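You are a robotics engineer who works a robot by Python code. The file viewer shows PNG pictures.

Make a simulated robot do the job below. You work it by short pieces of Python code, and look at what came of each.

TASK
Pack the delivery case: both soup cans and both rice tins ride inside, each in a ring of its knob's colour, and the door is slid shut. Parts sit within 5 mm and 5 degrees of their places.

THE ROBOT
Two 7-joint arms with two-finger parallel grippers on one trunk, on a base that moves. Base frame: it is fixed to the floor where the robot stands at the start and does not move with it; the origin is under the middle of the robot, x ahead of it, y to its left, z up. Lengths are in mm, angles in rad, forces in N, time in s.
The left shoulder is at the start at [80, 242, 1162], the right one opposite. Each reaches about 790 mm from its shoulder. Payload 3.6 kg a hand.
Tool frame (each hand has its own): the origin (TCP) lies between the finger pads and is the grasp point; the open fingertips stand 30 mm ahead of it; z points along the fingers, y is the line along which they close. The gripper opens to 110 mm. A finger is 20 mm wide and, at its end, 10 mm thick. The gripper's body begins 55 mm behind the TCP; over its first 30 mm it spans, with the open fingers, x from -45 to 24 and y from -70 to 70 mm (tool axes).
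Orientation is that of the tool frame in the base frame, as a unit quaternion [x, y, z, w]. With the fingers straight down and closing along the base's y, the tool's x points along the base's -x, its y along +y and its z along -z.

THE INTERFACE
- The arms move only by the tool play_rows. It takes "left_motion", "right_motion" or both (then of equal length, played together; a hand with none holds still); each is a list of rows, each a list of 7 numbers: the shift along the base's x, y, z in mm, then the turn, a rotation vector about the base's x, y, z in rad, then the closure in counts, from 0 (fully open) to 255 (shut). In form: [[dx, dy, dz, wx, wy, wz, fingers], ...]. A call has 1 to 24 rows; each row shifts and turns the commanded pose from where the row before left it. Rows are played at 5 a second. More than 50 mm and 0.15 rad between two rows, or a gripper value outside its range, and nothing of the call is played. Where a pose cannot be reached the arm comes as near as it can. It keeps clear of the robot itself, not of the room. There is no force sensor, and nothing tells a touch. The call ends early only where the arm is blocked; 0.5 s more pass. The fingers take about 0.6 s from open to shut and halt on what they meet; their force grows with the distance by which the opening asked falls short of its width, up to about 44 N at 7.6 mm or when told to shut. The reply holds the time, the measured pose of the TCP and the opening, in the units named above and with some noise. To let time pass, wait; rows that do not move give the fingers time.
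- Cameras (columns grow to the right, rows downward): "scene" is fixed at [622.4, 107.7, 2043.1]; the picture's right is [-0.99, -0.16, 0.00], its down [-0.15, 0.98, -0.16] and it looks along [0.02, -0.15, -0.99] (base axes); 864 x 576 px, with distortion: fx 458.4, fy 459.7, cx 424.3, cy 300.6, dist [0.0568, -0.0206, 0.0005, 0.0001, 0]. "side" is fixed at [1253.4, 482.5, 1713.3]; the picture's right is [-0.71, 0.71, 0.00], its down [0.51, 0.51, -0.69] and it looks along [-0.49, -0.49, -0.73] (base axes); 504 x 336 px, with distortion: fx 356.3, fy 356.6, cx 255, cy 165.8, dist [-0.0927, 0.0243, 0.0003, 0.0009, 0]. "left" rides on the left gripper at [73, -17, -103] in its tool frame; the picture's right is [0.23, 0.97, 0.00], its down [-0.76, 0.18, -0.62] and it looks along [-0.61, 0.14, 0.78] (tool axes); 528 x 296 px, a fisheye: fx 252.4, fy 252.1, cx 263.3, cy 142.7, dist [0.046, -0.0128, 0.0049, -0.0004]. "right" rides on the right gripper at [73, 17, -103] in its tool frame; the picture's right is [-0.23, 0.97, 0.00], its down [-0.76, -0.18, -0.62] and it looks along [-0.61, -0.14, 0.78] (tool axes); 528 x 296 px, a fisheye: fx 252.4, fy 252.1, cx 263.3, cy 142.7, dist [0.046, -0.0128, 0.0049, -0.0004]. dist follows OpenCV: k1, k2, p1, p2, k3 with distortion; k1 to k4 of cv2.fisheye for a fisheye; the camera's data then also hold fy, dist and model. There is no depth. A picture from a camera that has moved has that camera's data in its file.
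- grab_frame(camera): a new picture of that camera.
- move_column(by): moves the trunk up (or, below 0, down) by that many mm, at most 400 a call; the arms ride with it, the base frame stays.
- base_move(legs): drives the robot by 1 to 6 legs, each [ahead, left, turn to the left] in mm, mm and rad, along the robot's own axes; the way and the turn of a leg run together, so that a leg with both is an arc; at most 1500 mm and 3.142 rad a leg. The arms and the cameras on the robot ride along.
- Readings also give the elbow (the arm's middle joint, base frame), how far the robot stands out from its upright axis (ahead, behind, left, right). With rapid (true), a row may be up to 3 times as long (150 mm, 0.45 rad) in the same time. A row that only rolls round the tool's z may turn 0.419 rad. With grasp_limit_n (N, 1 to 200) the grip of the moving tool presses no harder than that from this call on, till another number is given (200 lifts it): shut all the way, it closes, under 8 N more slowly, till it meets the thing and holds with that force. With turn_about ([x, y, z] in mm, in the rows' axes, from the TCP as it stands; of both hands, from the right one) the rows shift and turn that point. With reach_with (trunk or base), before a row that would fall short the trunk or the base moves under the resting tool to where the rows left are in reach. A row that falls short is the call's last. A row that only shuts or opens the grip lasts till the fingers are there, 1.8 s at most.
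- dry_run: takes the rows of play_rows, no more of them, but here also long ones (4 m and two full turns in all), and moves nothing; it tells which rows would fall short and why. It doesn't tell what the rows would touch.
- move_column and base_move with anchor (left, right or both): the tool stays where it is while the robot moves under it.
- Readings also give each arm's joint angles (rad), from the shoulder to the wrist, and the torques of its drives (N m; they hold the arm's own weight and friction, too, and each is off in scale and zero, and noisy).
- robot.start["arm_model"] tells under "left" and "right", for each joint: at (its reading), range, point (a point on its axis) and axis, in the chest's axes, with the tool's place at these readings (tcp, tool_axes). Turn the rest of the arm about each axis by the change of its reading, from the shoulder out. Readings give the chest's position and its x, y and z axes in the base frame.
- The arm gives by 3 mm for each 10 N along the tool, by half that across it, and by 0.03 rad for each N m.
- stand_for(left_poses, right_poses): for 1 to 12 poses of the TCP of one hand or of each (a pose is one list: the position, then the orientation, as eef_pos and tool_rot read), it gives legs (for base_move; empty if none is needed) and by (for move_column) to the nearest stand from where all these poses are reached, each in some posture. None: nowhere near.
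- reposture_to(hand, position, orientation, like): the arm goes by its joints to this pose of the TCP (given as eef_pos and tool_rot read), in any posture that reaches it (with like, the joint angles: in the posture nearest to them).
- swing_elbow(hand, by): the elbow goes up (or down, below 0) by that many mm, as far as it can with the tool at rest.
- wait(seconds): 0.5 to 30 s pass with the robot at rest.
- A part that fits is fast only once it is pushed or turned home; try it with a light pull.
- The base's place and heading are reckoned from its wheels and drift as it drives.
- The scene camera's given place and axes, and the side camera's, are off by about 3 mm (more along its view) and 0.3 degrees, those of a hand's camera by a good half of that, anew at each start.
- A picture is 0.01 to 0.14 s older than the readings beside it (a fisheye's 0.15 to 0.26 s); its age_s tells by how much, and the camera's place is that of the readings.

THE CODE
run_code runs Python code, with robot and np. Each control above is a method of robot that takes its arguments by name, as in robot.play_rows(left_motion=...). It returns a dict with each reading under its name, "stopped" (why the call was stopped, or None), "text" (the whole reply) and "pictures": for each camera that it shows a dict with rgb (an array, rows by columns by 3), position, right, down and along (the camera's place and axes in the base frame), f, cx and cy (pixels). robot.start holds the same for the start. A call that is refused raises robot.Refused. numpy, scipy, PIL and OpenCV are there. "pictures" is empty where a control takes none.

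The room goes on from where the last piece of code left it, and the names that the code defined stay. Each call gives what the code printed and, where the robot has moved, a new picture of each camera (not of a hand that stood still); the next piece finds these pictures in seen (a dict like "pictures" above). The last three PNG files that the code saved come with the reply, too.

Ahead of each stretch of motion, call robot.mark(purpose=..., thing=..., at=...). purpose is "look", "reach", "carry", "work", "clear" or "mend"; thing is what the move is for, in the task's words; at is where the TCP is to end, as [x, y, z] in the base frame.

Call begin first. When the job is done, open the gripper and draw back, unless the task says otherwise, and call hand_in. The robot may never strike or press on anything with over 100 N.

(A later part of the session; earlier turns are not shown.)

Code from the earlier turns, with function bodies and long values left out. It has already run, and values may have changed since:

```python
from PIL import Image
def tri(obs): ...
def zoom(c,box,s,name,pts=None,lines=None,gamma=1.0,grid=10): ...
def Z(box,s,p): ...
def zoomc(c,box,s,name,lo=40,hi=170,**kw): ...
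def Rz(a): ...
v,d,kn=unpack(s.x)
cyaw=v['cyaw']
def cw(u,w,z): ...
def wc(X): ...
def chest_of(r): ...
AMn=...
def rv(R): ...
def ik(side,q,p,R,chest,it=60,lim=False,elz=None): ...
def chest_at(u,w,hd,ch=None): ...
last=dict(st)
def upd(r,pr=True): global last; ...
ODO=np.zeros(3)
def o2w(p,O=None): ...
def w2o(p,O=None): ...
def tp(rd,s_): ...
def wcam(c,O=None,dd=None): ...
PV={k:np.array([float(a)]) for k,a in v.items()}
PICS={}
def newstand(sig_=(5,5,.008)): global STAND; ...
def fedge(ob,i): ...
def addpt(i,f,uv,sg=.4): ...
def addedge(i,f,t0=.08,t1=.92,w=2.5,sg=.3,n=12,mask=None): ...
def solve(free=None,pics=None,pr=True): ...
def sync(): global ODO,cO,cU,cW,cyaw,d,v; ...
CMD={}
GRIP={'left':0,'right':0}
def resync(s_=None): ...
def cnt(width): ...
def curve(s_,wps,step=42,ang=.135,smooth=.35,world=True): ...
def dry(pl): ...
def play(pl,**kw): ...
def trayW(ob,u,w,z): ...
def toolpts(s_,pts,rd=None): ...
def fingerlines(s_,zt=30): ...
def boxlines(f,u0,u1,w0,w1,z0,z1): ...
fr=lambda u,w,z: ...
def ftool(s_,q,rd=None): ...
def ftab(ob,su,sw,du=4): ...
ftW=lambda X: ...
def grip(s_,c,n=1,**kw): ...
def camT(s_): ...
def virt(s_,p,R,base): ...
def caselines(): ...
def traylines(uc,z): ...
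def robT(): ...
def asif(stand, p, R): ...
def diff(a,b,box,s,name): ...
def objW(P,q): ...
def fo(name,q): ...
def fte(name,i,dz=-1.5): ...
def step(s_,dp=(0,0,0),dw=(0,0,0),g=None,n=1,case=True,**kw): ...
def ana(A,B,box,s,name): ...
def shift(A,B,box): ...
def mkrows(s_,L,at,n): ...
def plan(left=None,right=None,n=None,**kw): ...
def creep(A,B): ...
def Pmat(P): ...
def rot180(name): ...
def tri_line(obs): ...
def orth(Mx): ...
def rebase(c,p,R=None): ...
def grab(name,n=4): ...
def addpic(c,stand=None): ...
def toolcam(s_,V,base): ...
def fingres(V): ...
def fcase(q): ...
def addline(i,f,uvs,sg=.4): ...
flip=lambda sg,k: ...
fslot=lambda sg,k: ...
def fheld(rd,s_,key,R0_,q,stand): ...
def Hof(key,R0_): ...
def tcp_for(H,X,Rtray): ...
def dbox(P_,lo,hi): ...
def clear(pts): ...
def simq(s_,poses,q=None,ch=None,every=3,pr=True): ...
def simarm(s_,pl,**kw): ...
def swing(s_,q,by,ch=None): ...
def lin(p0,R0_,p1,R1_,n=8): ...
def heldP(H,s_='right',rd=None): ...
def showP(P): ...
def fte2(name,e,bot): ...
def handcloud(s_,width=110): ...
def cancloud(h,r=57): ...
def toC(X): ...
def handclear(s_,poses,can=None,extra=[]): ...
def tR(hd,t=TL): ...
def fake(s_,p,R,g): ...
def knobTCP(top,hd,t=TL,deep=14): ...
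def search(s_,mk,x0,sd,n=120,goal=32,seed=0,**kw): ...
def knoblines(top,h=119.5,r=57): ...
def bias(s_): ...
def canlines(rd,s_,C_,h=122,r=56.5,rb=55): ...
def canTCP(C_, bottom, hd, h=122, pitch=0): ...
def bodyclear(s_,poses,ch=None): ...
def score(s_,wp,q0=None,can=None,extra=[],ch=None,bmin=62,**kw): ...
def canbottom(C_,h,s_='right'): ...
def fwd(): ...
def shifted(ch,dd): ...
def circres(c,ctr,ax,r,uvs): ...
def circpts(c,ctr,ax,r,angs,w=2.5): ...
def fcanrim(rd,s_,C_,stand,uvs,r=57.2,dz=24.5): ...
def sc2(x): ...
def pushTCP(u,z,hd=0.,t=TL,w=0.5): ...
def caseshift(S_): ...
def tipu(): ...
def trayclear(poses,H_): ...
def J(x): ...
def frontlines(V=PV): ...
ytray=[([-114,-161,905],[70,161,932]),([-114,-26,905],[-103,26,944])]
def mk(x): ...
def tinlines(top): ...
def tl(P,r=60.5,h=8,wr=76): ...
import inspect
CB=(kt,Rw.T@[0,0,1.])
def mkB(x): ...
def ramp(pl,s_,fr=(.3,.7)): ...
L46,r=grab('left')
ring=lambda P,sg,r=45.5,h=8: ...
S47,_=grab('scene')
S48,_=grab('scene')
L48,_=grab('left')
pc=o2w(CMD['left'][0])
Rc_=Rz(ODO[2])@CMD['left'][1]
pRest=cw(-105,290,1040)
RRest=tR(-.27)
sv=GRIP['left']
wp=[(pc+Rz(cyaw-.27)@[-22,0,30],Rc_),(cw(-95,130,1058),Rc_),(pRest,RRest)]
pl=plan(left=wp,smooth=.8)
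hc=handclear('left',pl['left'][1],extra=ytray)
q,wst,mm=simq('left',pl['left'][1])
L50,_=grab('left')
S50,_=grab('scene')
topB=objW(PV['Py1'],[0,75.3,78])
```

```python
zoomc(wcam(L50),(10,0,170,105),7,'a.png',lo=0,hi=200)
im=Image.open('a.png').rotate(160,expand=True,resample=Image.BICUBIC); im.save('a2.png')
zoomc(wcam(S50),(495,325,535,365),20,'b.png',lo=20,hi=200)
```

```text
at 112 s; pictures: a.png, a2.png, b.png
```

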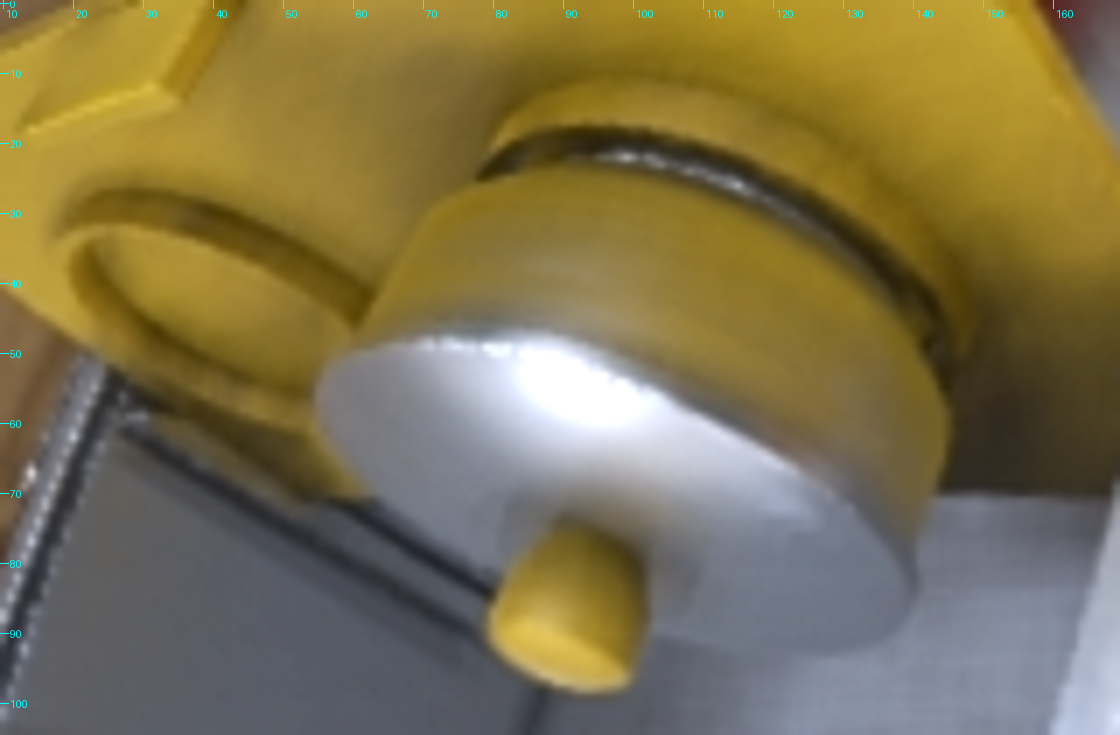

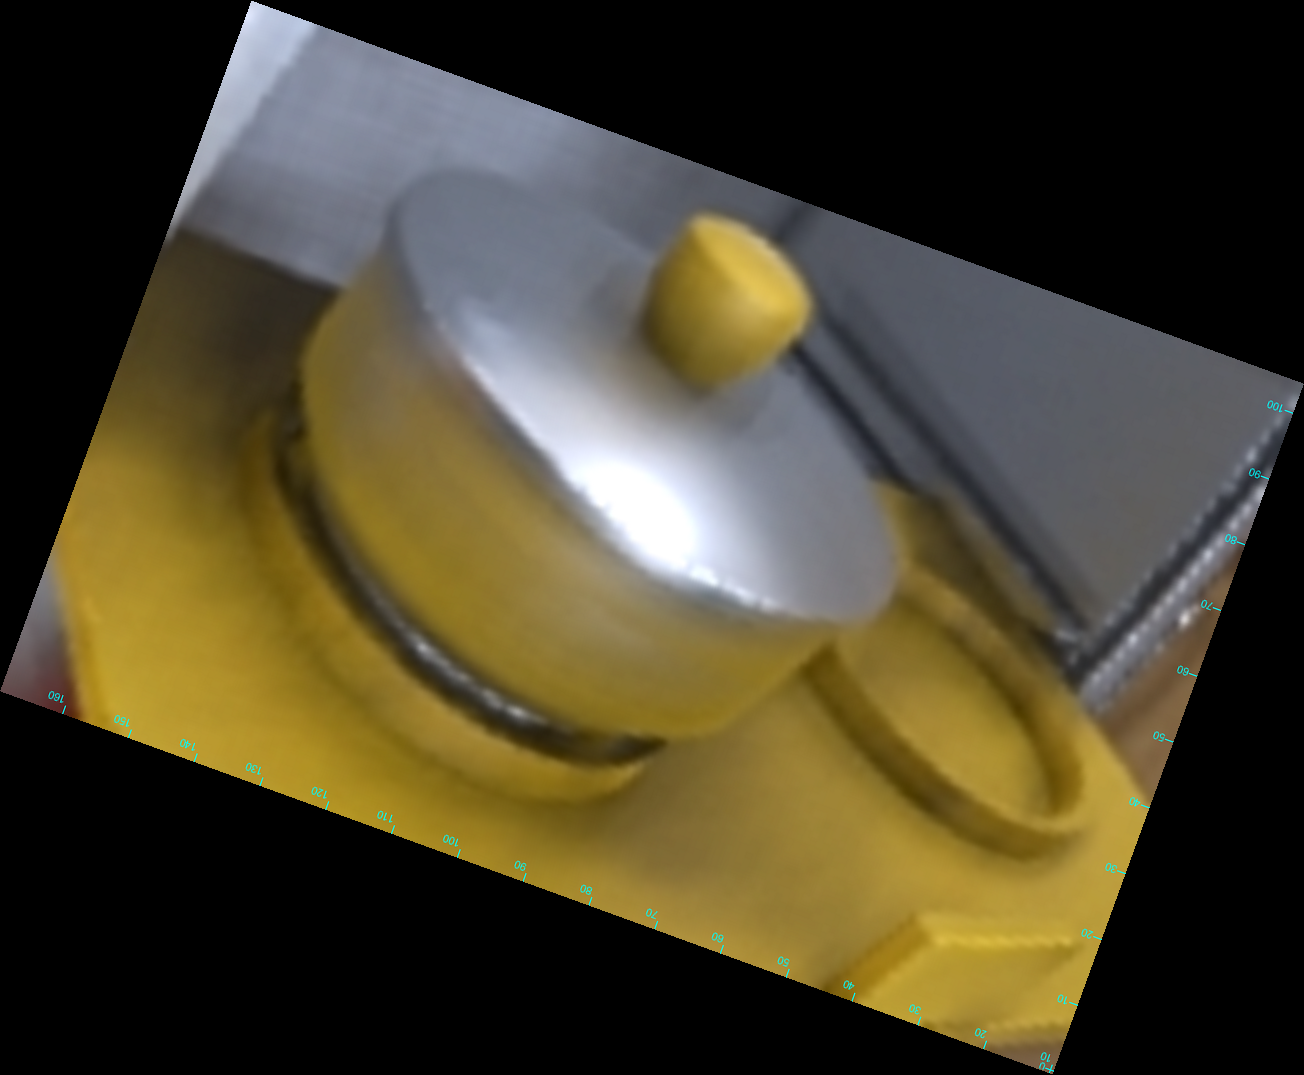

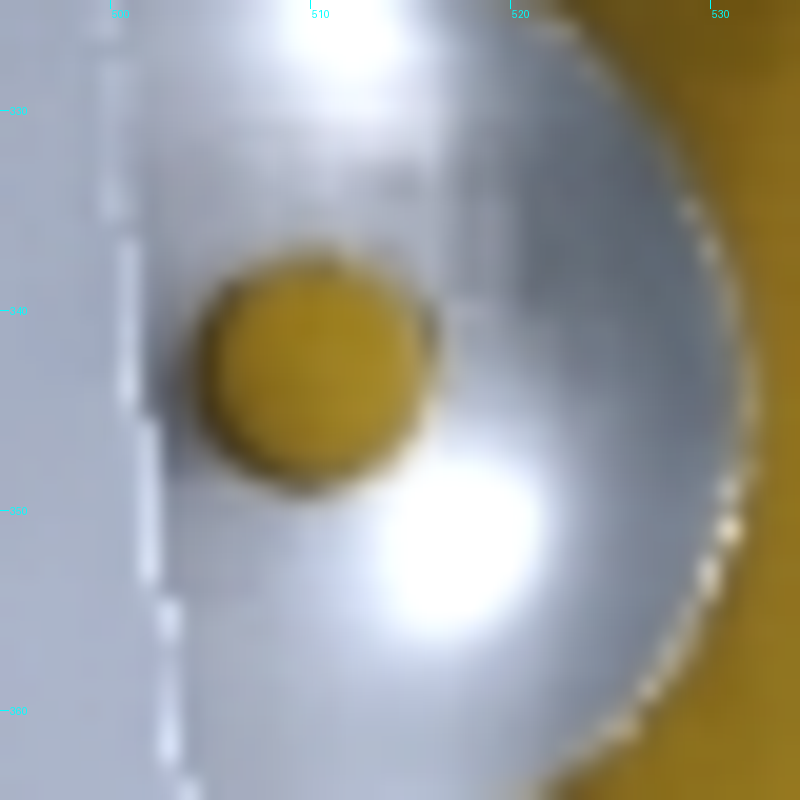

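```python
print(list(PV)); print({k:round(float(a),3) for k,a in v.items()})
cL=wcam(L50); cSS=wcam(S50)
X,e=tri([(cL,Z((10,0),7,(562,655))),(cSS,(510.4,343.0))]); print(wc(X),e, wc(topB))
zoomc(cL,(0,0,260,160),5,'a.png',lo=0,hi=200,lines=frontlines()+tl(PV['Py1'],45.5,8,75.3)[:4])
```

```text
['zt', 'cx', 'cy', 'cyaw', 'ca', 'cb', 'cz', 'rx', 'ry', 'ryaw', 'ta', 'tb', 'yx', 'yy', 'yyaw', 'dx', 'dy', 'dyaw', 'da', 'db', 'cam_scene', 'cam_side', 'cam_right', 'cam_left', 'redknobA', 'redknobB', 'yknobA', 'yknobB', 'pn2', 'pn3', 'odo1', 'pn4', 'pn5', 'pn6', 'tabh', 'tabl', 'pn10', 'Pr1', 'pn13', 'odo2', 'pn16', 'pn17', 'ftip', 'lipu', 'lipo', 'lipi', 'zfl', 'zlo', 'zup', 'wsl', 'H1', 'pn19', 'pn20', 'Pr3', 'th', 'pn22', 'Pr4', 'odo3', 'odo4', 'pn23', 'pn24', 'yA', 'pn27', 'pn28', 'zupR', 'wtip', 'utip', 'mh', 'Py1']
{'zt': 760.8, 'cx': 569.813, 'cy': -39.086, 'cyaw': 0.219, 'ca': 190.082, 'cb': 330.082, 'cz': 1026.683, 'rx': 902.92, 'ry': -16.06, 'ryaw': 0.222, 'ta': 180.939, 'tb': 320.767, 'yx': 678.558, 'yy': -459.471, 'yyaw': 0.159, 'dx': 777.028, 'dy': 323.694, 'dyaw': 0.154, 'da': 271.251, 'db': 343.508}
[-22.62  76.6  999.67] [array([-1.7, -0.2]), array([-0.6,  0.7])] [-25.07  76.27 998.28]
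at 112 s; pictures: a.png
```

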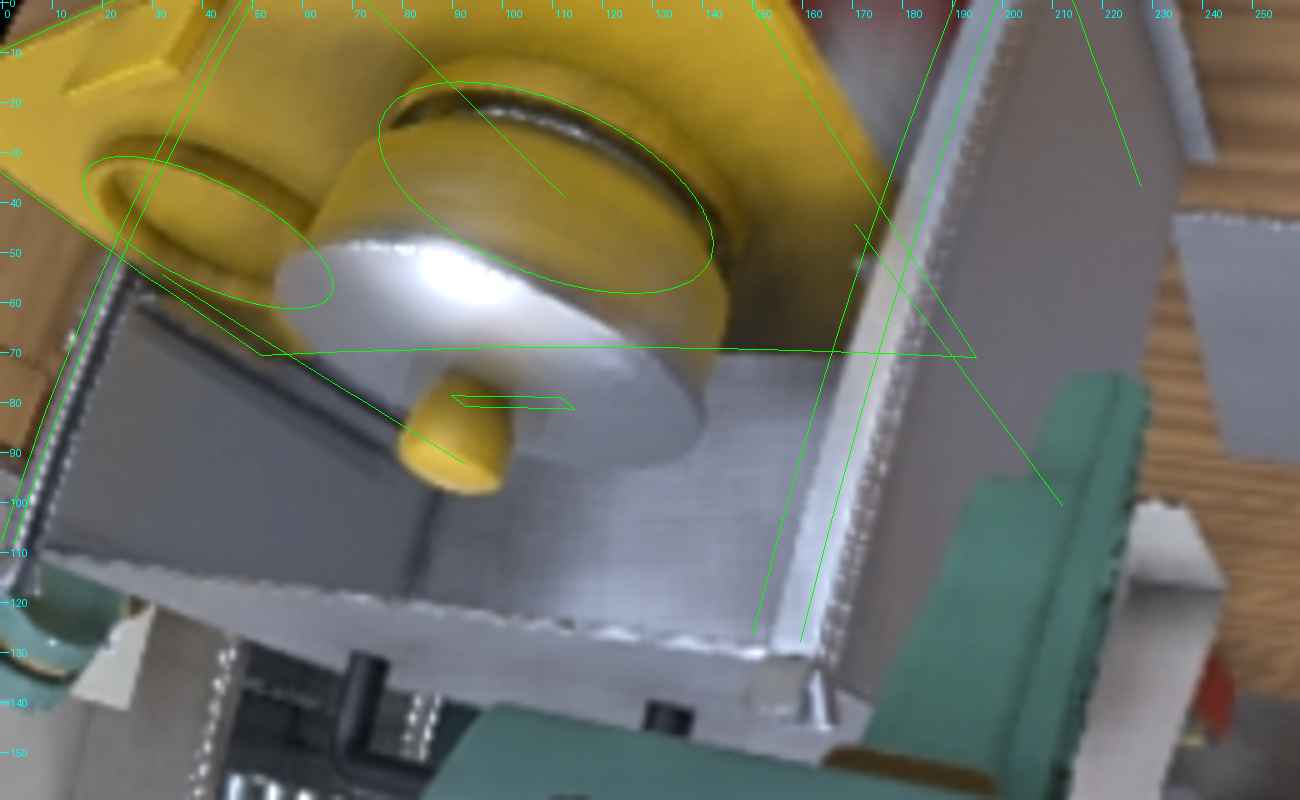

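```python
yA=PV['yA']; pGA,RGA=knobTCP(yA,cyaw-.1); print(wc(yA),wc(pGA))
pnow=o2w(CMD['right'][0]); f_=Rz(last['robot x, y, heading'][2]+ODO[2])[:,0]
pre=pGA+RGA@[0,0,-25]+[0,0,22]; dd=pre-pnow; print(wc(pre),dd@f_,dd-(dd@f_)*f_, rv(RGA@(Rz(ODO[2])@CMD['right'][1]).T))
for dist in (150,170,190):
    ch=shifted(chest_of(last),fwd()*dist) if False else None
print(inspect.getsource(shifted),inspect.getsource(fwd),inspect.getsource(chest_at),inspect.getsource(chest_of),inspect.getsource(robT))
zoom(wcam(S50),(280,165,330,215),14,'b.png',lines=tinlines(yA))
print([ (i,c['name'],s) for i,(c,s) in PICS.items()])
```

```text
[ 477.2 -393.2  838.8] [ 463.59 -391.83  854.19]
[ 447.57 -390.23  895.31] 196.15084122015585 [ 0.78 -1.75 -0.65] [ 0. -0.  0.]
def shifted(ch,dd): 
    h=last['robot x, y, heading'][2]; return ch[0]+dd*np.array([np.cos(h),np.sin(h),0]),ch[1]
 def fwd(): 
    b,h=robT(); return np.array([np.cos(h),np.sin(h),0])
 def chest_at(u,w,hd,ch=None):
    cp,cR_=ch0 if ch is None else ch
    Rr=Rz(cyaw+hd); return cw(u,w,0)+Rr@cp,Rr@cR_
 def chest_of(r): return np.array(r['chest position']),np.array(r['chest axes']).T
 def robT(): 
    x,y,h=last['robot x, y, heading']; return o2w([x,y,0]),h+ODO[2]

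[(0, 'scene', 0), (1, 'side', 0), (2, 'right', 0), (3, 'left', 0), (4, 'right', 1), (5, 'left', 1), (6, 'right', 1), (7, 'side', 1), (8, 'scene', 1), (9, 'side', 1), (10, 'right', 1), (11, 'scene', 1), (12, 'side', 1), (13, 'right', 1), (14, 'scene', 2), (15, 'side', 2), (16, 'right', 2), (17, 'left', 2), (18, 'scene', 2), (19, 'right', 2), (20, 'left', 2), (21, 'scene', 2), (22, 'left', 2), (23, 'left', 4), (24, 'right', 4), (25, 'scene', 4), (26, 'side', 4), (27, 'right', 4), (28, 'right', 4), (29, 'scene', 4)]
at 112 s; pictures: b.png
```

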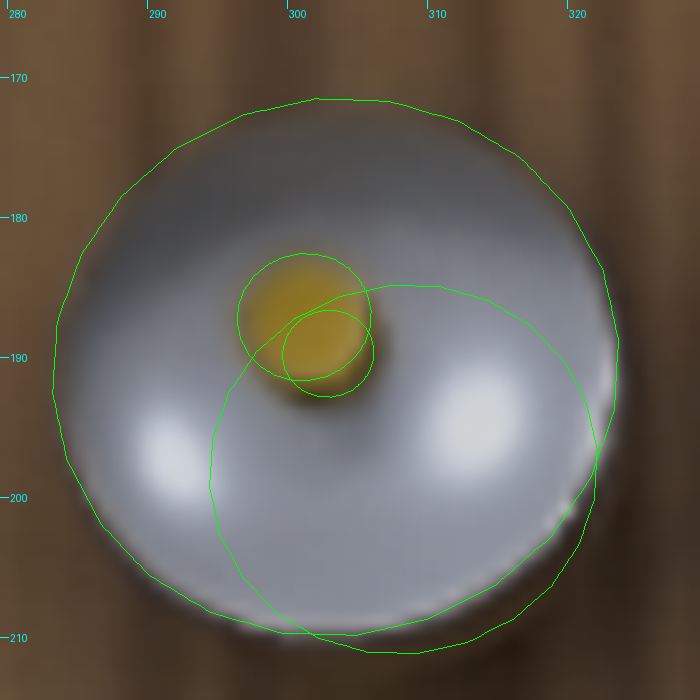

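```python
ch=shifted(chest_of(last),192); fo=np.array([np.cos(last['robot x, y, heading'][2]),np.sin(last['robot x, y, heading'][2]),0])
q,wst,mm=simq('right',lin(CMD['right'][0]+192*fo,CMD['right'][1],w2o(pGA),Rz(-ODO[2])@RGA,4),ch=ch); print(wst,mm)
q,wst,mm=simq('left',[(CMD['left'][0]+192*fo,CMD['left'][1])],ch=ch); print(wst,mm,[handclear('left',[(CMD['left'][0]+a*fo,CMD['left'][1],150)],extra=ytray) for a in(60,120,192)])
assert wst>30
robot.mark(purpose='reach',thing='rice tin (right one), by its yellow knob',at=[float(a) for a in w2o(pGA)])
r=robot.base_move(legs=[[192,0,0]]); upd(r); print(r['text'][-400:]); newstand((2,2,.004)); sync(); resync()
R51,_=grab('right'); S51,_=grab('scene'); D51,_=grab('side')
zoom(wcam(R51),(150,0,390,150),4.5,'a.png',lines=tinlines(yA)+fingerlines('right'))
```

```text
2 [ 1.57  0.65 -1.89  0.75 -1.96  0.66 -2.64] 0 tcp [ 462. -384.  865.] elb [  73. -420. 1111.] clear [166. 204. 193. 205.]
3 [ 1.53  0.61 -1.86  0.65 -1.9   0.64 -2.72] 0 tcp [ 467. -385.  854.] elb [  76. -406. 1100.] clear [157. 189. 187. 209.]
157.0 0.27932364713193225
0 [ 1.77  1.42 -1.53  2.15  1.72 -1.12  0.62] 0 tcp [  83.  328. 1040.] elb [-298.  480. 1167.] clear [276. 380. 190. 178.]
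178.0 0.3680149286994361 [array([[82.]]), array([[85.]]), array([[93.]])]
t 115.2 stopped None
  left pos [482.6, 285.6, 1039.2] case [  83.8  332.3 1039.2] w 44.1 q [1.773, 1.428, -1.534, 2.142, 1.724, -1.114, 0.602] elb [-300.  480. 1168.]
  right pos [997.4, -331.2, 893.7] case [ 445.1 -385.3  893.7] w 55.0 q [1.688, 0.787, -1.95, 1.028, -2.14, 0.745, -2.459] elb [  64. -457. 1143.]
 1.028, -2.14, 0.745, -2.459]
right_joint torques: [24.07, -0.08, 5.11, -1.47, -0.38, -0.32, 0.04]
right_elbow: [642.7, -487.7, 1142.9]
trunk travel left (down, up): [-279.0, 484.0]
robot x, y, heading: [161.8, -219.4, 0.439]
stands out: [743.0, 313.0, 613.0, 514.0]
chest position: [221.1, -192.9, 1166.1]
chest axes: [[0.8943, 0.4148, -0.1677], [-0.4207, 0.9072, -0.0001], [0.1521, 0.0706, 0.9858]]
at 115 s; pictures: scene, right, left, side, a.png
```

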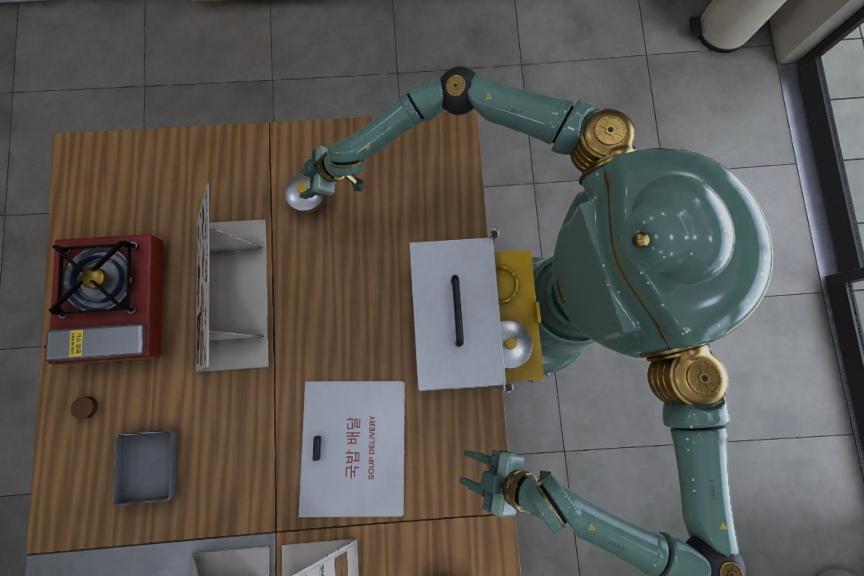

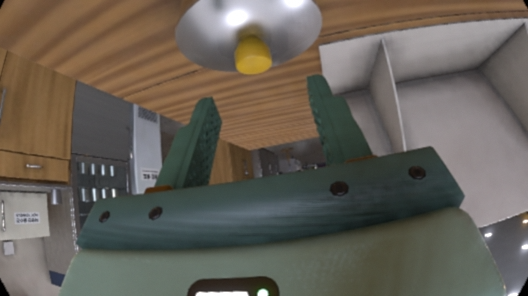

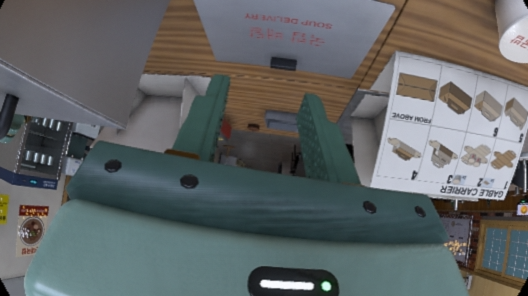

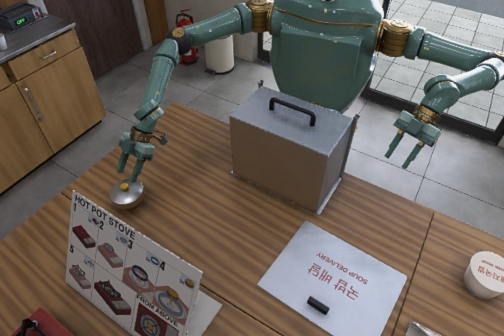

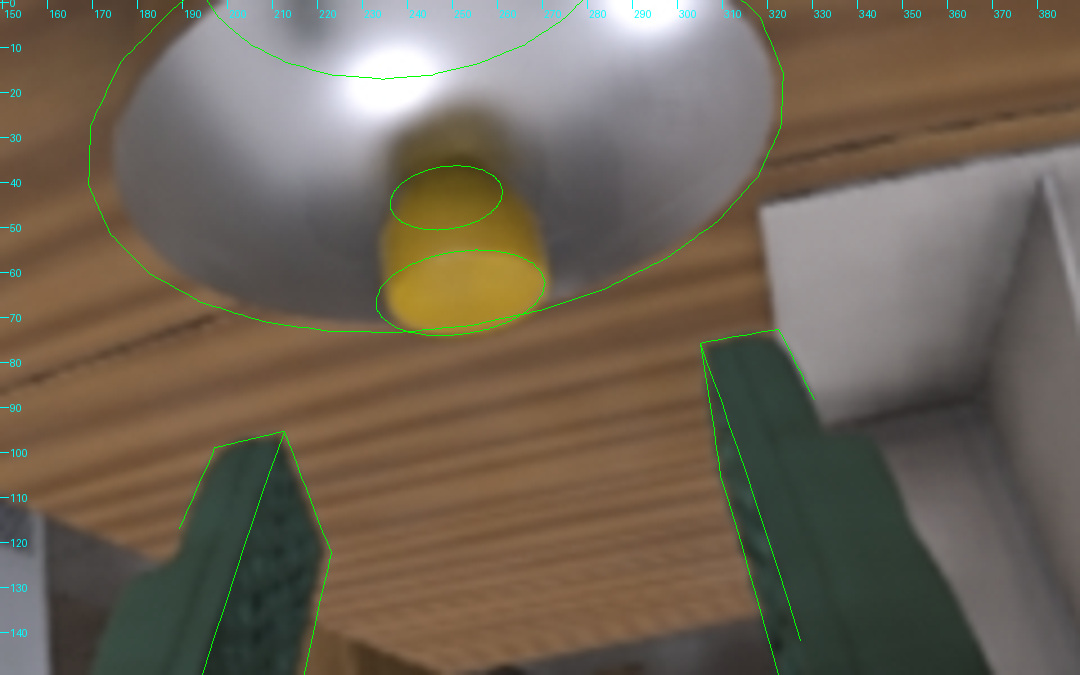

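```python
L51,_=grab('left',6); iL51=addpic(L51)
yA2=yA+1.1*(Rz(cyaw-.1)@[0,1,0])
pGA,RGA=knobTCP(yA2,cyaw-.1)
pl=plan(right=[(pGA,RGA,cnt(42))],n=4); print(dry(pl)); r=play(pl)
R52,_=grab('right')
zoom(wcam(R52),(140,20,380,190),4.5,'a.png',lines=tinlines(yA2)+fingerlines('right'))
print(last['right_joint torques'], wc(pGA))
```

```text
4 rows: every row is in reach
t 117.1 stopped None
  left pos [481.5, 286.1, 1038.4] case [  82.8  333.1 1038.4] w 44.1 q [1.773, 1.429, -1.534, 2.142, 1.724, -1.112, 0.602] elb [-300.  480. 1168.]
  right pos [1016.3, -332.6, 855.2] case [ 463.2 -390.9  855.2] w 42.1 q [1.557, 0.663, -1.89, 0.75, -1.976, 0.646, -2.618] elb [  74. -421. 1106.]
  err right [-0.5 -0.3  1. ] [-4. -2. -1.] mrad
["right joints allow a turn about the tool's z of: [6.109, -0.349]"]
[25.36, 0.72, 4.03, -1.57, -0.27, -0.33, 0.05] [ 463.7  -390.74  854.19]
at 117 s; pictures: scene, right, side, a.png
```

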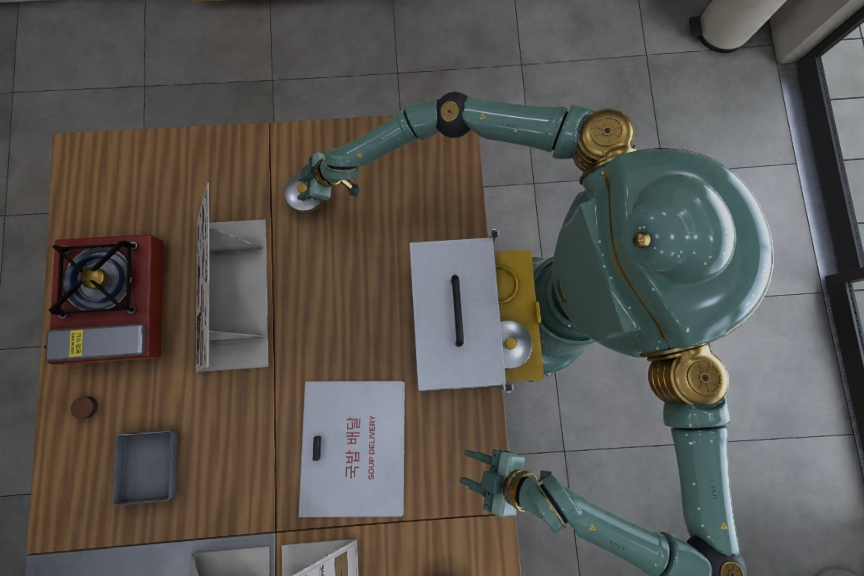

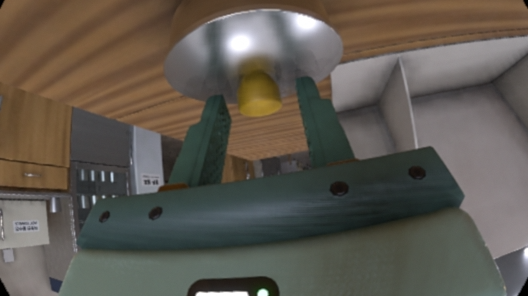

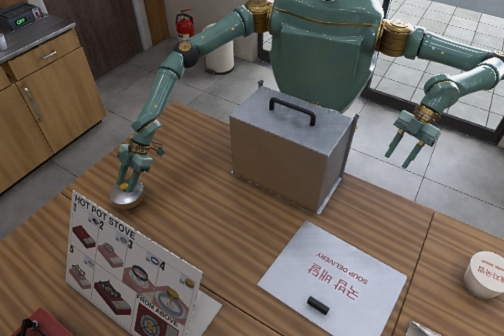

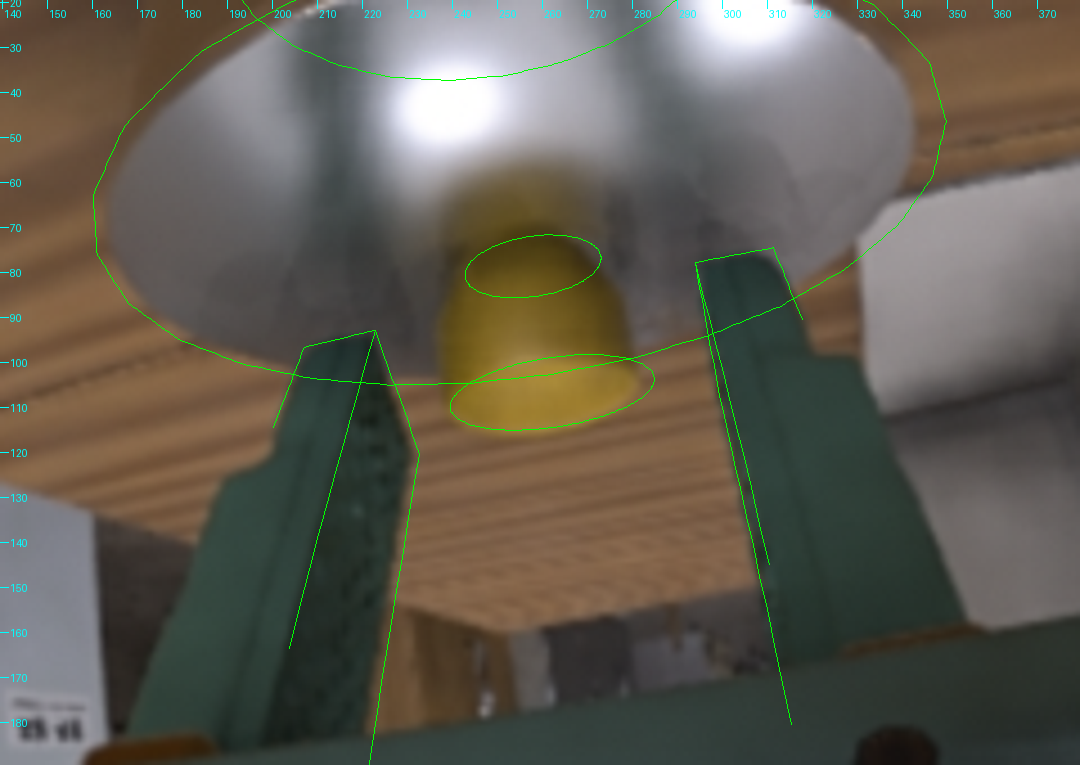

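```python
grip('right',255,n=2)
R53,_=grab('right')
zoom(wcam(R53),(140,20,380,190),4.5,'a.png',lines=tinlines(yA2)+fingerlines('right'))
p,R=tp(last,'right'); pw=o2w(p); Rw=Rz(ODO[2])@R
kt=Rw.T@(yA2-pw); print(kt); kt[1]=0
CA=(kt,Rw.T@[0,0,1.]); print(CA,last['right_joint torques'])
```

```text
t 117.9 stopped None
  left pos [481.3, 285.9, 1038.6] case [  82.6  332.9 1038.6] w 44.1 q [1.773, 1.429, -1.534, 2.142, 1.724, -1.112, 0.602] elb [-300.  480. 1168.]
  right pos [1016.7, -332.9, 855.5] case [ 463.5 -391.3  855.5] w 24.7 q [1.555, 0.661, -1.887, 0.744, -1.969, 0.646, -2.627] elb [  73. -419. 1108.]
[ 0.17  0.63 21.69]
(array([ 0.17,  0.  , 21.69]), array([-0.64, -0.  , -0.76])) [24.46, 0.5, 3.76, -1.2, -0.24, -0.38, 0.01]
at 118 s; pictures: scene, right, side, a.png
```

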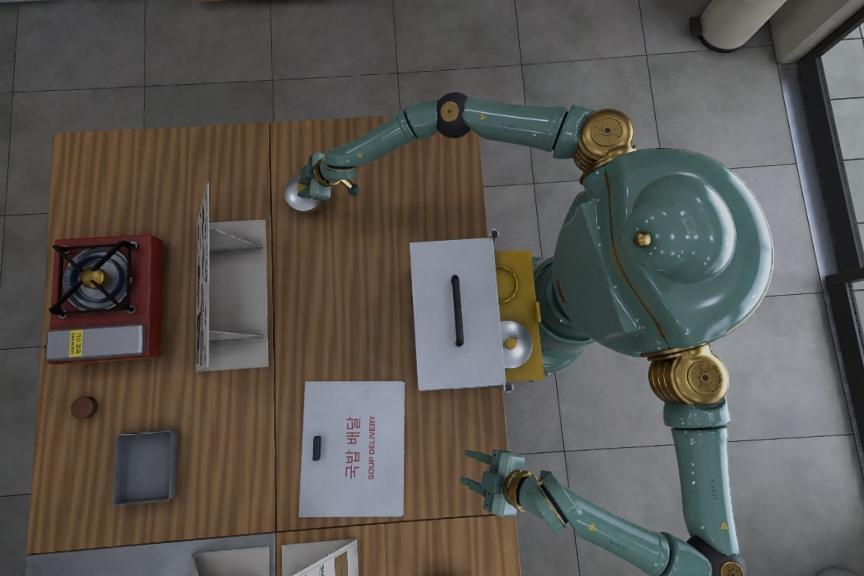

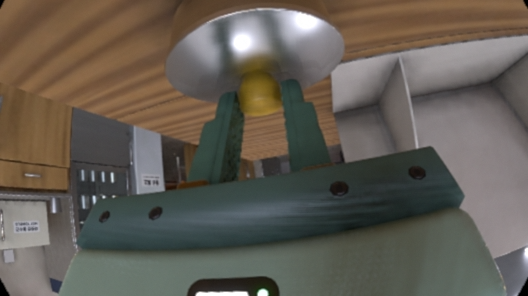

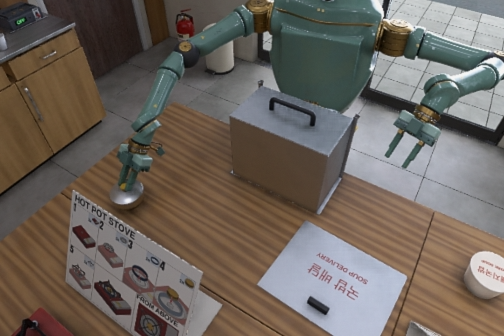

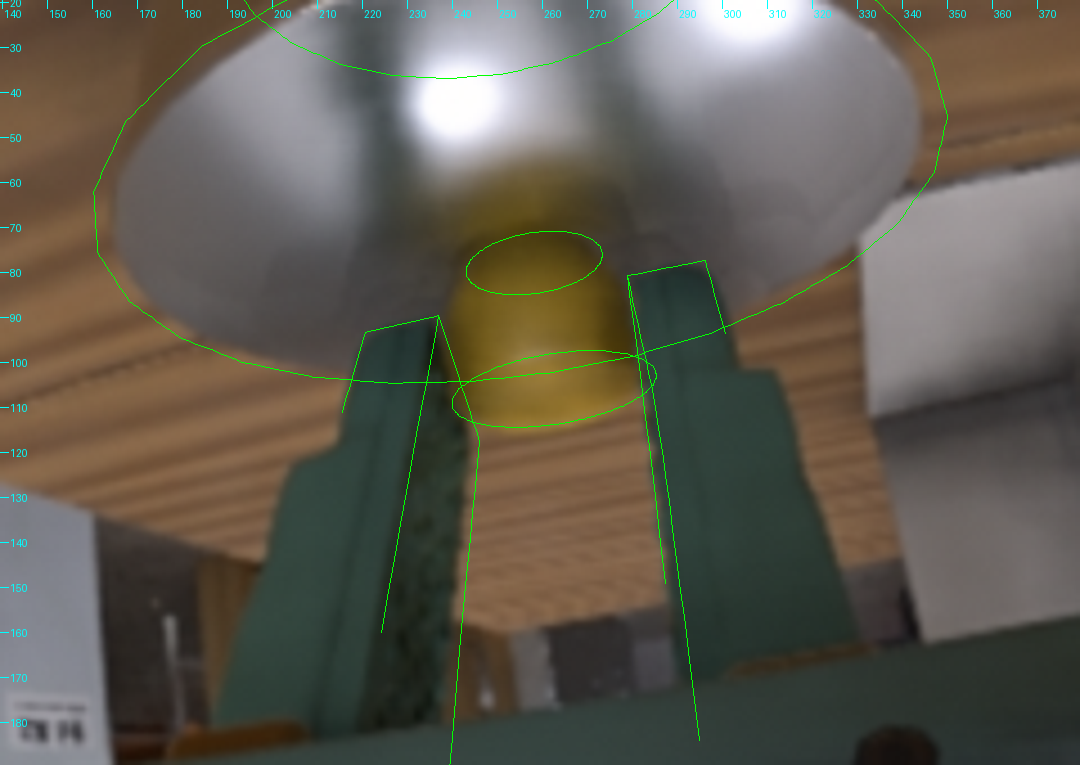

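```python
p0=o2w(CMD['right'][0]); R0w=Rz(ODO[2])@CMD['right'][1]
fw=fwd(); pLift=p0+[0,0,60]-25*fw
plL=ramp(plan(right=[(p0+[0,0,22],R0w),(pLift,R0w)],smooth=.8,step=30,n=4),'right'); qL,wst,mm=simq('right',plL['right'][1]); print(np.round(plL['right'][0],1))
BACK=192; chB=shifted(chest_of(last),-BACK)
sv=CMD['right']; CMD['right']=(w2o(pLift-BACK*fw),sv[1]); print(wc(pLift-BACK*fw))
tinB=[([-80,19,915],[35,133,980]),([-38,62,915],[-9,90,1000])]
def mkA(x):
    return [canTCP(CA,cw(x[0],x[1],x[2]),x[3],78),
            canTCP(CA,cw(x[4],x[5],x[6]),x[7],78),
            canTCP(CA,cw(-58,-78,962),x[8],78),
            canTCP(CA,cw(-25,-74.3,939),x[8],78)]
res=[]
for hd in (.2,.45):
    x=search('right',mkA,[-45,-280,925,.1,-102,-158,966,hd,hd],[20,20,15,.15,10,10,5,.15,.1],n=100,goal=12,q0=qL,can=(CA[0],78),extra=ytray+tinB,smooth=.8,ch=chB)
    pl=plan(right=mkA(x),smooth=.8,step=40); print(handclear('right',pl['right'][1],can=(CA[0],78),extra=ytray+tinB)); res.append(x)
    simq('right',pl['right'][1],q=qL,ch=chB)
CMD['right']=sv
```

```text
2 [ 1.66  0.75 -1.93  0.91 -2.04  0.72 -2.56] 0 tcp [ 454. -393.  891.] elb [  67. -445. 1132.] clear [182. 233. 207. 207.]
4 [ 1.74  0.83 -1.96  1.08 -2.12  0.78 -2.49] 0 tcp [ 439. -396.  914.] elb [  56. -468. 1151.] clear [194. 258. 213. 204.]
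[[ -0.1  -0.1   4.2   0.    0.    0.  255. ]
 [ -0.3  -0.2   9.7   0.    0.    0.  255. ]
 [ -8.2  -3.9  22.7   0.    0.    0.  255. ]
 [ -9.5  -4.5  16.    0.    0.    0.  255. ]
 [ -4.4  -2.1   7.4   0.    0.    0.  255. ]]
[ 251.46 -435.95  914.19]
[52.69, -225.82, 932.81, -0.09, -36.32, -156.66, 969.7, -0.36, -0.15] {'L': np.float64(13.3), 'mm': np.float64(0.26), 'cl': np.float64(90.0), 'hc': np.float64(0.0), 'em': np.float64(0.0), 'q': array([ 2.12,  0.2 , -1.89,  1.97, -2.53,  1.91, -1.63]), 'body': np.float64(136.0)}
[[170. 155. 133. 108.  83.  58.  34.  11.   3.  17.   0.   0.  20.  38.  31.  19.  12.]
 [204. 186. 161. 133. 107.  81.  56.  30.   4.   0.   0.   0.   0.   3.  12.  13.   7.]]
2 [ 1.86  0.91 -2.02  1.43 -2.37  0.95 -2.24] 0 tcp [ 206. -391.  938.] elb [-145. -529. 1175.] clear [336. 344. 175. 163.]
5 [ 2.01  0.91 -2.05  1.83 -2.56  1.28 -2.04] 0 tcp [ 129. -314.  980.] elb [-150. -531. 1207.] clear [346. 358. 106.  94.]
8 [ 2.13  0.77 -2.03  2.09 -2.6   1.58 -1.88] 0 tcp [  51. -237. 1021.] elb [-137. -497. 1243.] clear [335. 342. 104.  92.]
11 [ 2.22  0.44 -1.93  2.15 -2.51  1.98 -1.61] 0 tcp [ -32. -165. 1057.] elb [-119. -401. 1290.] clear [298. 296. 174. 162.]
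14 [ 2.17  0.21 -1.86  2.04 -2.5   1.95 -1.61] 0 tcp [ -59.  -79. 1049.] elb [-112. -328. 1284.] clear [253. 248. 194. 195.]
16 [ 2.12  0.2  -1.89  1.97 -2.53  1.9  -1.63] 0 tcp [ -39.  -72. 1034.] elb [-107. -324. 1271.] clear [238. 233. 173. 170.]
[42.99, -239.39, 924.15, 0.25, -39.48, -156.7, 976.58, 0.06, 0.17] {'L': np.float64(13.4), 'mm': np.float64(0.2), 'cl': np.float64(118.0), 'hc': np.float64(0.0), 'em': np.float64(0.0), 'q': array([ 2.11,  0.35, -1.88,  2.1 , -2.57,  1.69, -1.78]), 'body': np.float64(122.0)}
[[172. 160. 142. 121.  97.  74.  53.  28.  21.  29.   1.   1.  21.  41.  31.  18.  12.]
 [204. 186. 162. 135. 110.  86.  61.  36.  11.   0.   0.   0.   0.   1.  12.  13.   7.]]
2 [ 1.85  0.94 -2.01  1.44 -2.33  0.9  -2.32] 0 tcp [ 203. -394.  937.] elb [-151. -538. 1174.] clear [343. 353. 185. 173.]
5 [ 2.    1.02 -2.04  1.88 -2.5   1.12 -2.21] 0 tcp [ 119. -321.  976.] elb [-170. -557. 1198.] clear [362. 384. 132. 120.]
8 [ 2.11  0.97 -2.01  2.2  -2.55  1.32 -2.13] 0 tcp [  36. -248. 1016.] elb [-166. -547. 1223.] clear [362. 384. 128. 116.]
11 [ 2.22  0.64 -1.9   2.32 -2.53  1.73 -1.84] 0 tcp [ -39. -171. 1062.] elb [-132. -461. 1278.] clear [328. 332. 183. 171.]
14 [ 2.15  0.36 -1.85  2.18 -2.54  1.74 -1.76] 0 tcp [ -59.  -84. 1050.] elb [-110. -372. 1278.] clear [271. 266. 189. 183.]
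16 [ 2.11  0.35 -1.88  2.1  -2.57  1.69 -1.78] 0 tcp [ -39.  -77. 1034.] elb [-105. -368. 1264.] clear [257. 252. 166. 160.]
at 118 s; pictures: none, as the robot has not moved
```

```python
CMD['right']=(w2o(pLift-BACK*fw),sv[1])
for h1,h2,h3 in((.05,.15,.15),(.2,.3,.25),(0,0,0),(.3,.4,.27)):
    x=[-50,-275,930,h1,-102,-160,966,h2,h3]
    pl=plan(right=mkA(x),smooth=.8,step=40); hc=handclear('right',pl['right'][1],can=(CA[0],78),extra=ytray+tinB)
    q,wst,mm=simq('right',pl['right'][1],q=qL,ch=chB,pr=False); print(h1,h2,h3,len(pl['right'][0]),hc[:,:-1].min(1),wst,round(mm,2),q,bodyclear('right',pl['right'][1],chB).min())
print(hc)
CMD['right']=sv
```

```text
0.05 0.15 0.15 19 [18. 13.] 132.0 0.0 [ 2.08  0.35 -1.85  2.1  -2.6   1.75 -1.8 ] 67.0
0.2 0.3 0.25 19 [18. 12.] 143.0 0.0 [ 2.08  0.39 -1.85  2.13 -2.59  1.66 -1.85] 75.0
0 0 0 19 [20. 13.] 129.0 0.0 [ 2.08  0.28 -1.85  2.04 -2.6   1.86 -1.73] 71.0
0.3 0.4 0.27 19 [18. 12.] 149.0 0.0 [ 2.08  0.4  -1.86  2.13 -2.58  1.63 -1.85] 76.0
[[174. 167. 156. 142. 126. 111.  92.  74.  66.  80.  75.  60.  60.  66.  64.  54.  34.  18.  11.]
 [206. 193. 175. 157. 140. 123. 106.  87.  66.  49.  34.  19.  18.  26.  25.  13.  13.  12.   7.]]
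at 118 s; pictures: none, as the robot has not moved
```

```python
print(AMn['right']['rng'].T)
def standch(leg):
    # chest pose and rigid transform (odo frame) after an arc leg
    x,y,h=last['robot x, y, heading']; a,b,th=leg
    if abs(th)>1e-4: dl=np.array([[np.sin(th),-(1-np.cos(th))],[1-np.cos(th),np.sin(th)]])/th@[a,b]
    else: dl=np.array([a,b])
    B0=np.array([x,y,0]); B1=B0+Rz(h)@[dl[0],dl[1],0]; Rr=Rz(th)
    T=lambda p,R:(B1+Rr@(p-B0),Rr@R)
    return T(*chest_of(last)),T,B1
for leg in([-192,0,0],[-225,0,0],[-200,40,0],[-210,70,0],[-200,70,-.1],[-220,110,-.15],[-240,60,-.1]):
    ch,T,B1=standch(leg); CMD['right']=T(w2o(pLift),sv[1])
    x=[-50,-275,930,.2,-102,-160,966,.3,.22]
    pl=plan(right=mkA(x),smooth=.8,step=40); hc=handclear('right',pl['right'][1],can=(CA[0],78),extra=ytray+tinB)
    q=qL.copy(); Q=[]
    for P_ in pl['right'][1]:
        q,e,pts=ik('right',q,P_[0],P_[1],ch,lim=True); Q.append(q)
    Q=np.array(Q); rng=AMn['right']['rng']
    # the push that follows
    pz=[(w2o(a),Rz(-ODO[2])@b,255) for a,b in (pushTCP(-125,933,.15,.55,2),pushTCP(-60,933,.15,.55,2),pushTCP(10,933,.15,.55,2))]
    pp=lin(*pl['right'][1][-1][:2],pz[0][0],pz[0][1],5)+pz
    q2,w2,m2=simq('right',pp,q=q,ch=ch,pr=False)
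    print(leg,wc(o2w(B1)).round(),len(Q),hc[:,:-1].min(1),np.minimum(Q-rng[:,0],rng[:,1]-Q).min(0).round(2),bodyclear('right',pl['right'][1],ch).min(),'push',w2,round(m2,2),bodyclear('right',pp,ch).min())
CMD['right']=sv
```

```text
[[-1.15 -0.4  -2.57  0.03 -2.86 -2.86 -3.  ]
 [ 2.97  2.57  2.57  2.51  2.86  2.86  3.  ]]
[-192, 0, 0] [-531. -127.    0.] 19 [18. 13.] [0.76 0.78 0.5  0.   0.17 1.1  0.56] 75.0 push 92.0 0.26 83.0
[-225, 0, 0] [-564. -134.    0.] 18 [18. 13.] [0.77 0.78 0.51 0.03 0.22 1.18 0.56] 106.0 push 92.0 0.3 116.0
[-200, 40, 0] [-547.  -89.    0.] 18 [18. 13.] [0.74 0.92 0.5  0.   0.23 1.15 0.55] 92.0 push 92.0 0.24 92.0
[-210, 70, 0] [-563.  -62.    0.] 18 [18. 12.] [0.73 1.02 0.51 0.   0.27 1.21 0.55] 113.0 push 92.0 0.22 102.0
[-200, 70, -0.1] [-552.  -49.    0.] 18 [18. 12.] [0.75 0.92 0.52 0.   0.3  1.27 0.55] 110.0 push 92.0 0.24 89.0
[-220, 110, -0.15] [-576.   -7.    0.] 17 [18. 12.] [0.76 0.99 0.53 0.07 0.35 1.39 0.54] 144.0 push 92.0 0.25 109.0
[-240, 60, -0.1] [-590.  -66.    0.] 17 [18. 13.] [0.77 0.86 0.53 0.13 0.35 1.35 0.55] 143.0 push 92.0 0.3 129.0
at 118 s; pictures: none, as the robot has not moved
```

```python
robot.mark(purpose='carry',thing='rice tin to the right yellow ring',at=[float(a) for a in w2o(canTCP(CA,cw(-22.4,-74.3,921),.22,78)[0])])
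r=play(plL); print(last['right_joint torques'])
assert last['right_grip_width']>22 and not r['stopped']
r=robot.base_move(legs=[[-245,60,-.1]]); upd(r); newstand((3,3,.005)); sync(); 
pL,RL=tp(last,'left'); resync()
R54,_=grab('right'); L54,_=grab('left'); S54,_=grab('scene'); D54,_=grab('side')
print(shift(R53,R54,(185,10,330,70)),last['robot x, y, heading'])
zoom(wcam(S54),(330,100,480,230),6,'a.png',lines=canlines(last,'right',CA,78,55,39.5)+fingerlines('right'))
zoom(wcam(L54),(0,0,528,200),2.6,'b.png',lines=frontlines()+tl(PV['Py1'],45.5,8,75.3),grid=50)
```

```text
t 119.4 stopped None
  left pos [481.8, 286.0, 1038.4] case [  83.1  332.9 1038.4] w 44.1 q [1.773, 1.429, -1.534, 2.142, 1.724, -1.112, 0.602] elb [-300.  480. 1168.]
  right pos [995.5, -343.3, 914.5] case [ 440.5 -396.6  914.5] w 24.7 q [1.737, 0.833, -1.955, 1.079, -2.129, 0.787, -2.498] elb [  59. -469. 1150.]
  err right [ 1.3 -0.4  0.3] [-4.  2. -1.] mrad
["right joints allow a turn about the tool's z of: [5.934, -0.524]"]
[26.38, 0.05, 5.95, -1.71, -0.75, -0.6, 0.06]
t 121.5 stopped None
  left pos [276.6, 212.2, 1039.3] case [-133.5  307.6 1039.3] w 44.1 q [1.773, 1.429, -1.534, 2.142, 1.724, -1.112, 0.602] elb [-503.  491. 1168.]
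  right pos [727.6, -462.1, 915.6] case [ 152.6 -451.5  915.6] w 24.7 q [1.737, 0.833, -1.955, 1.079, -2.128, 0.787, -2.498] elb [-237. -486. 1153.]
[4.87 2.38 0.85] [-86.2, -258.9, 0.341]
at 122 s; pictures: scene, right, left, side, a.png, b.png
```

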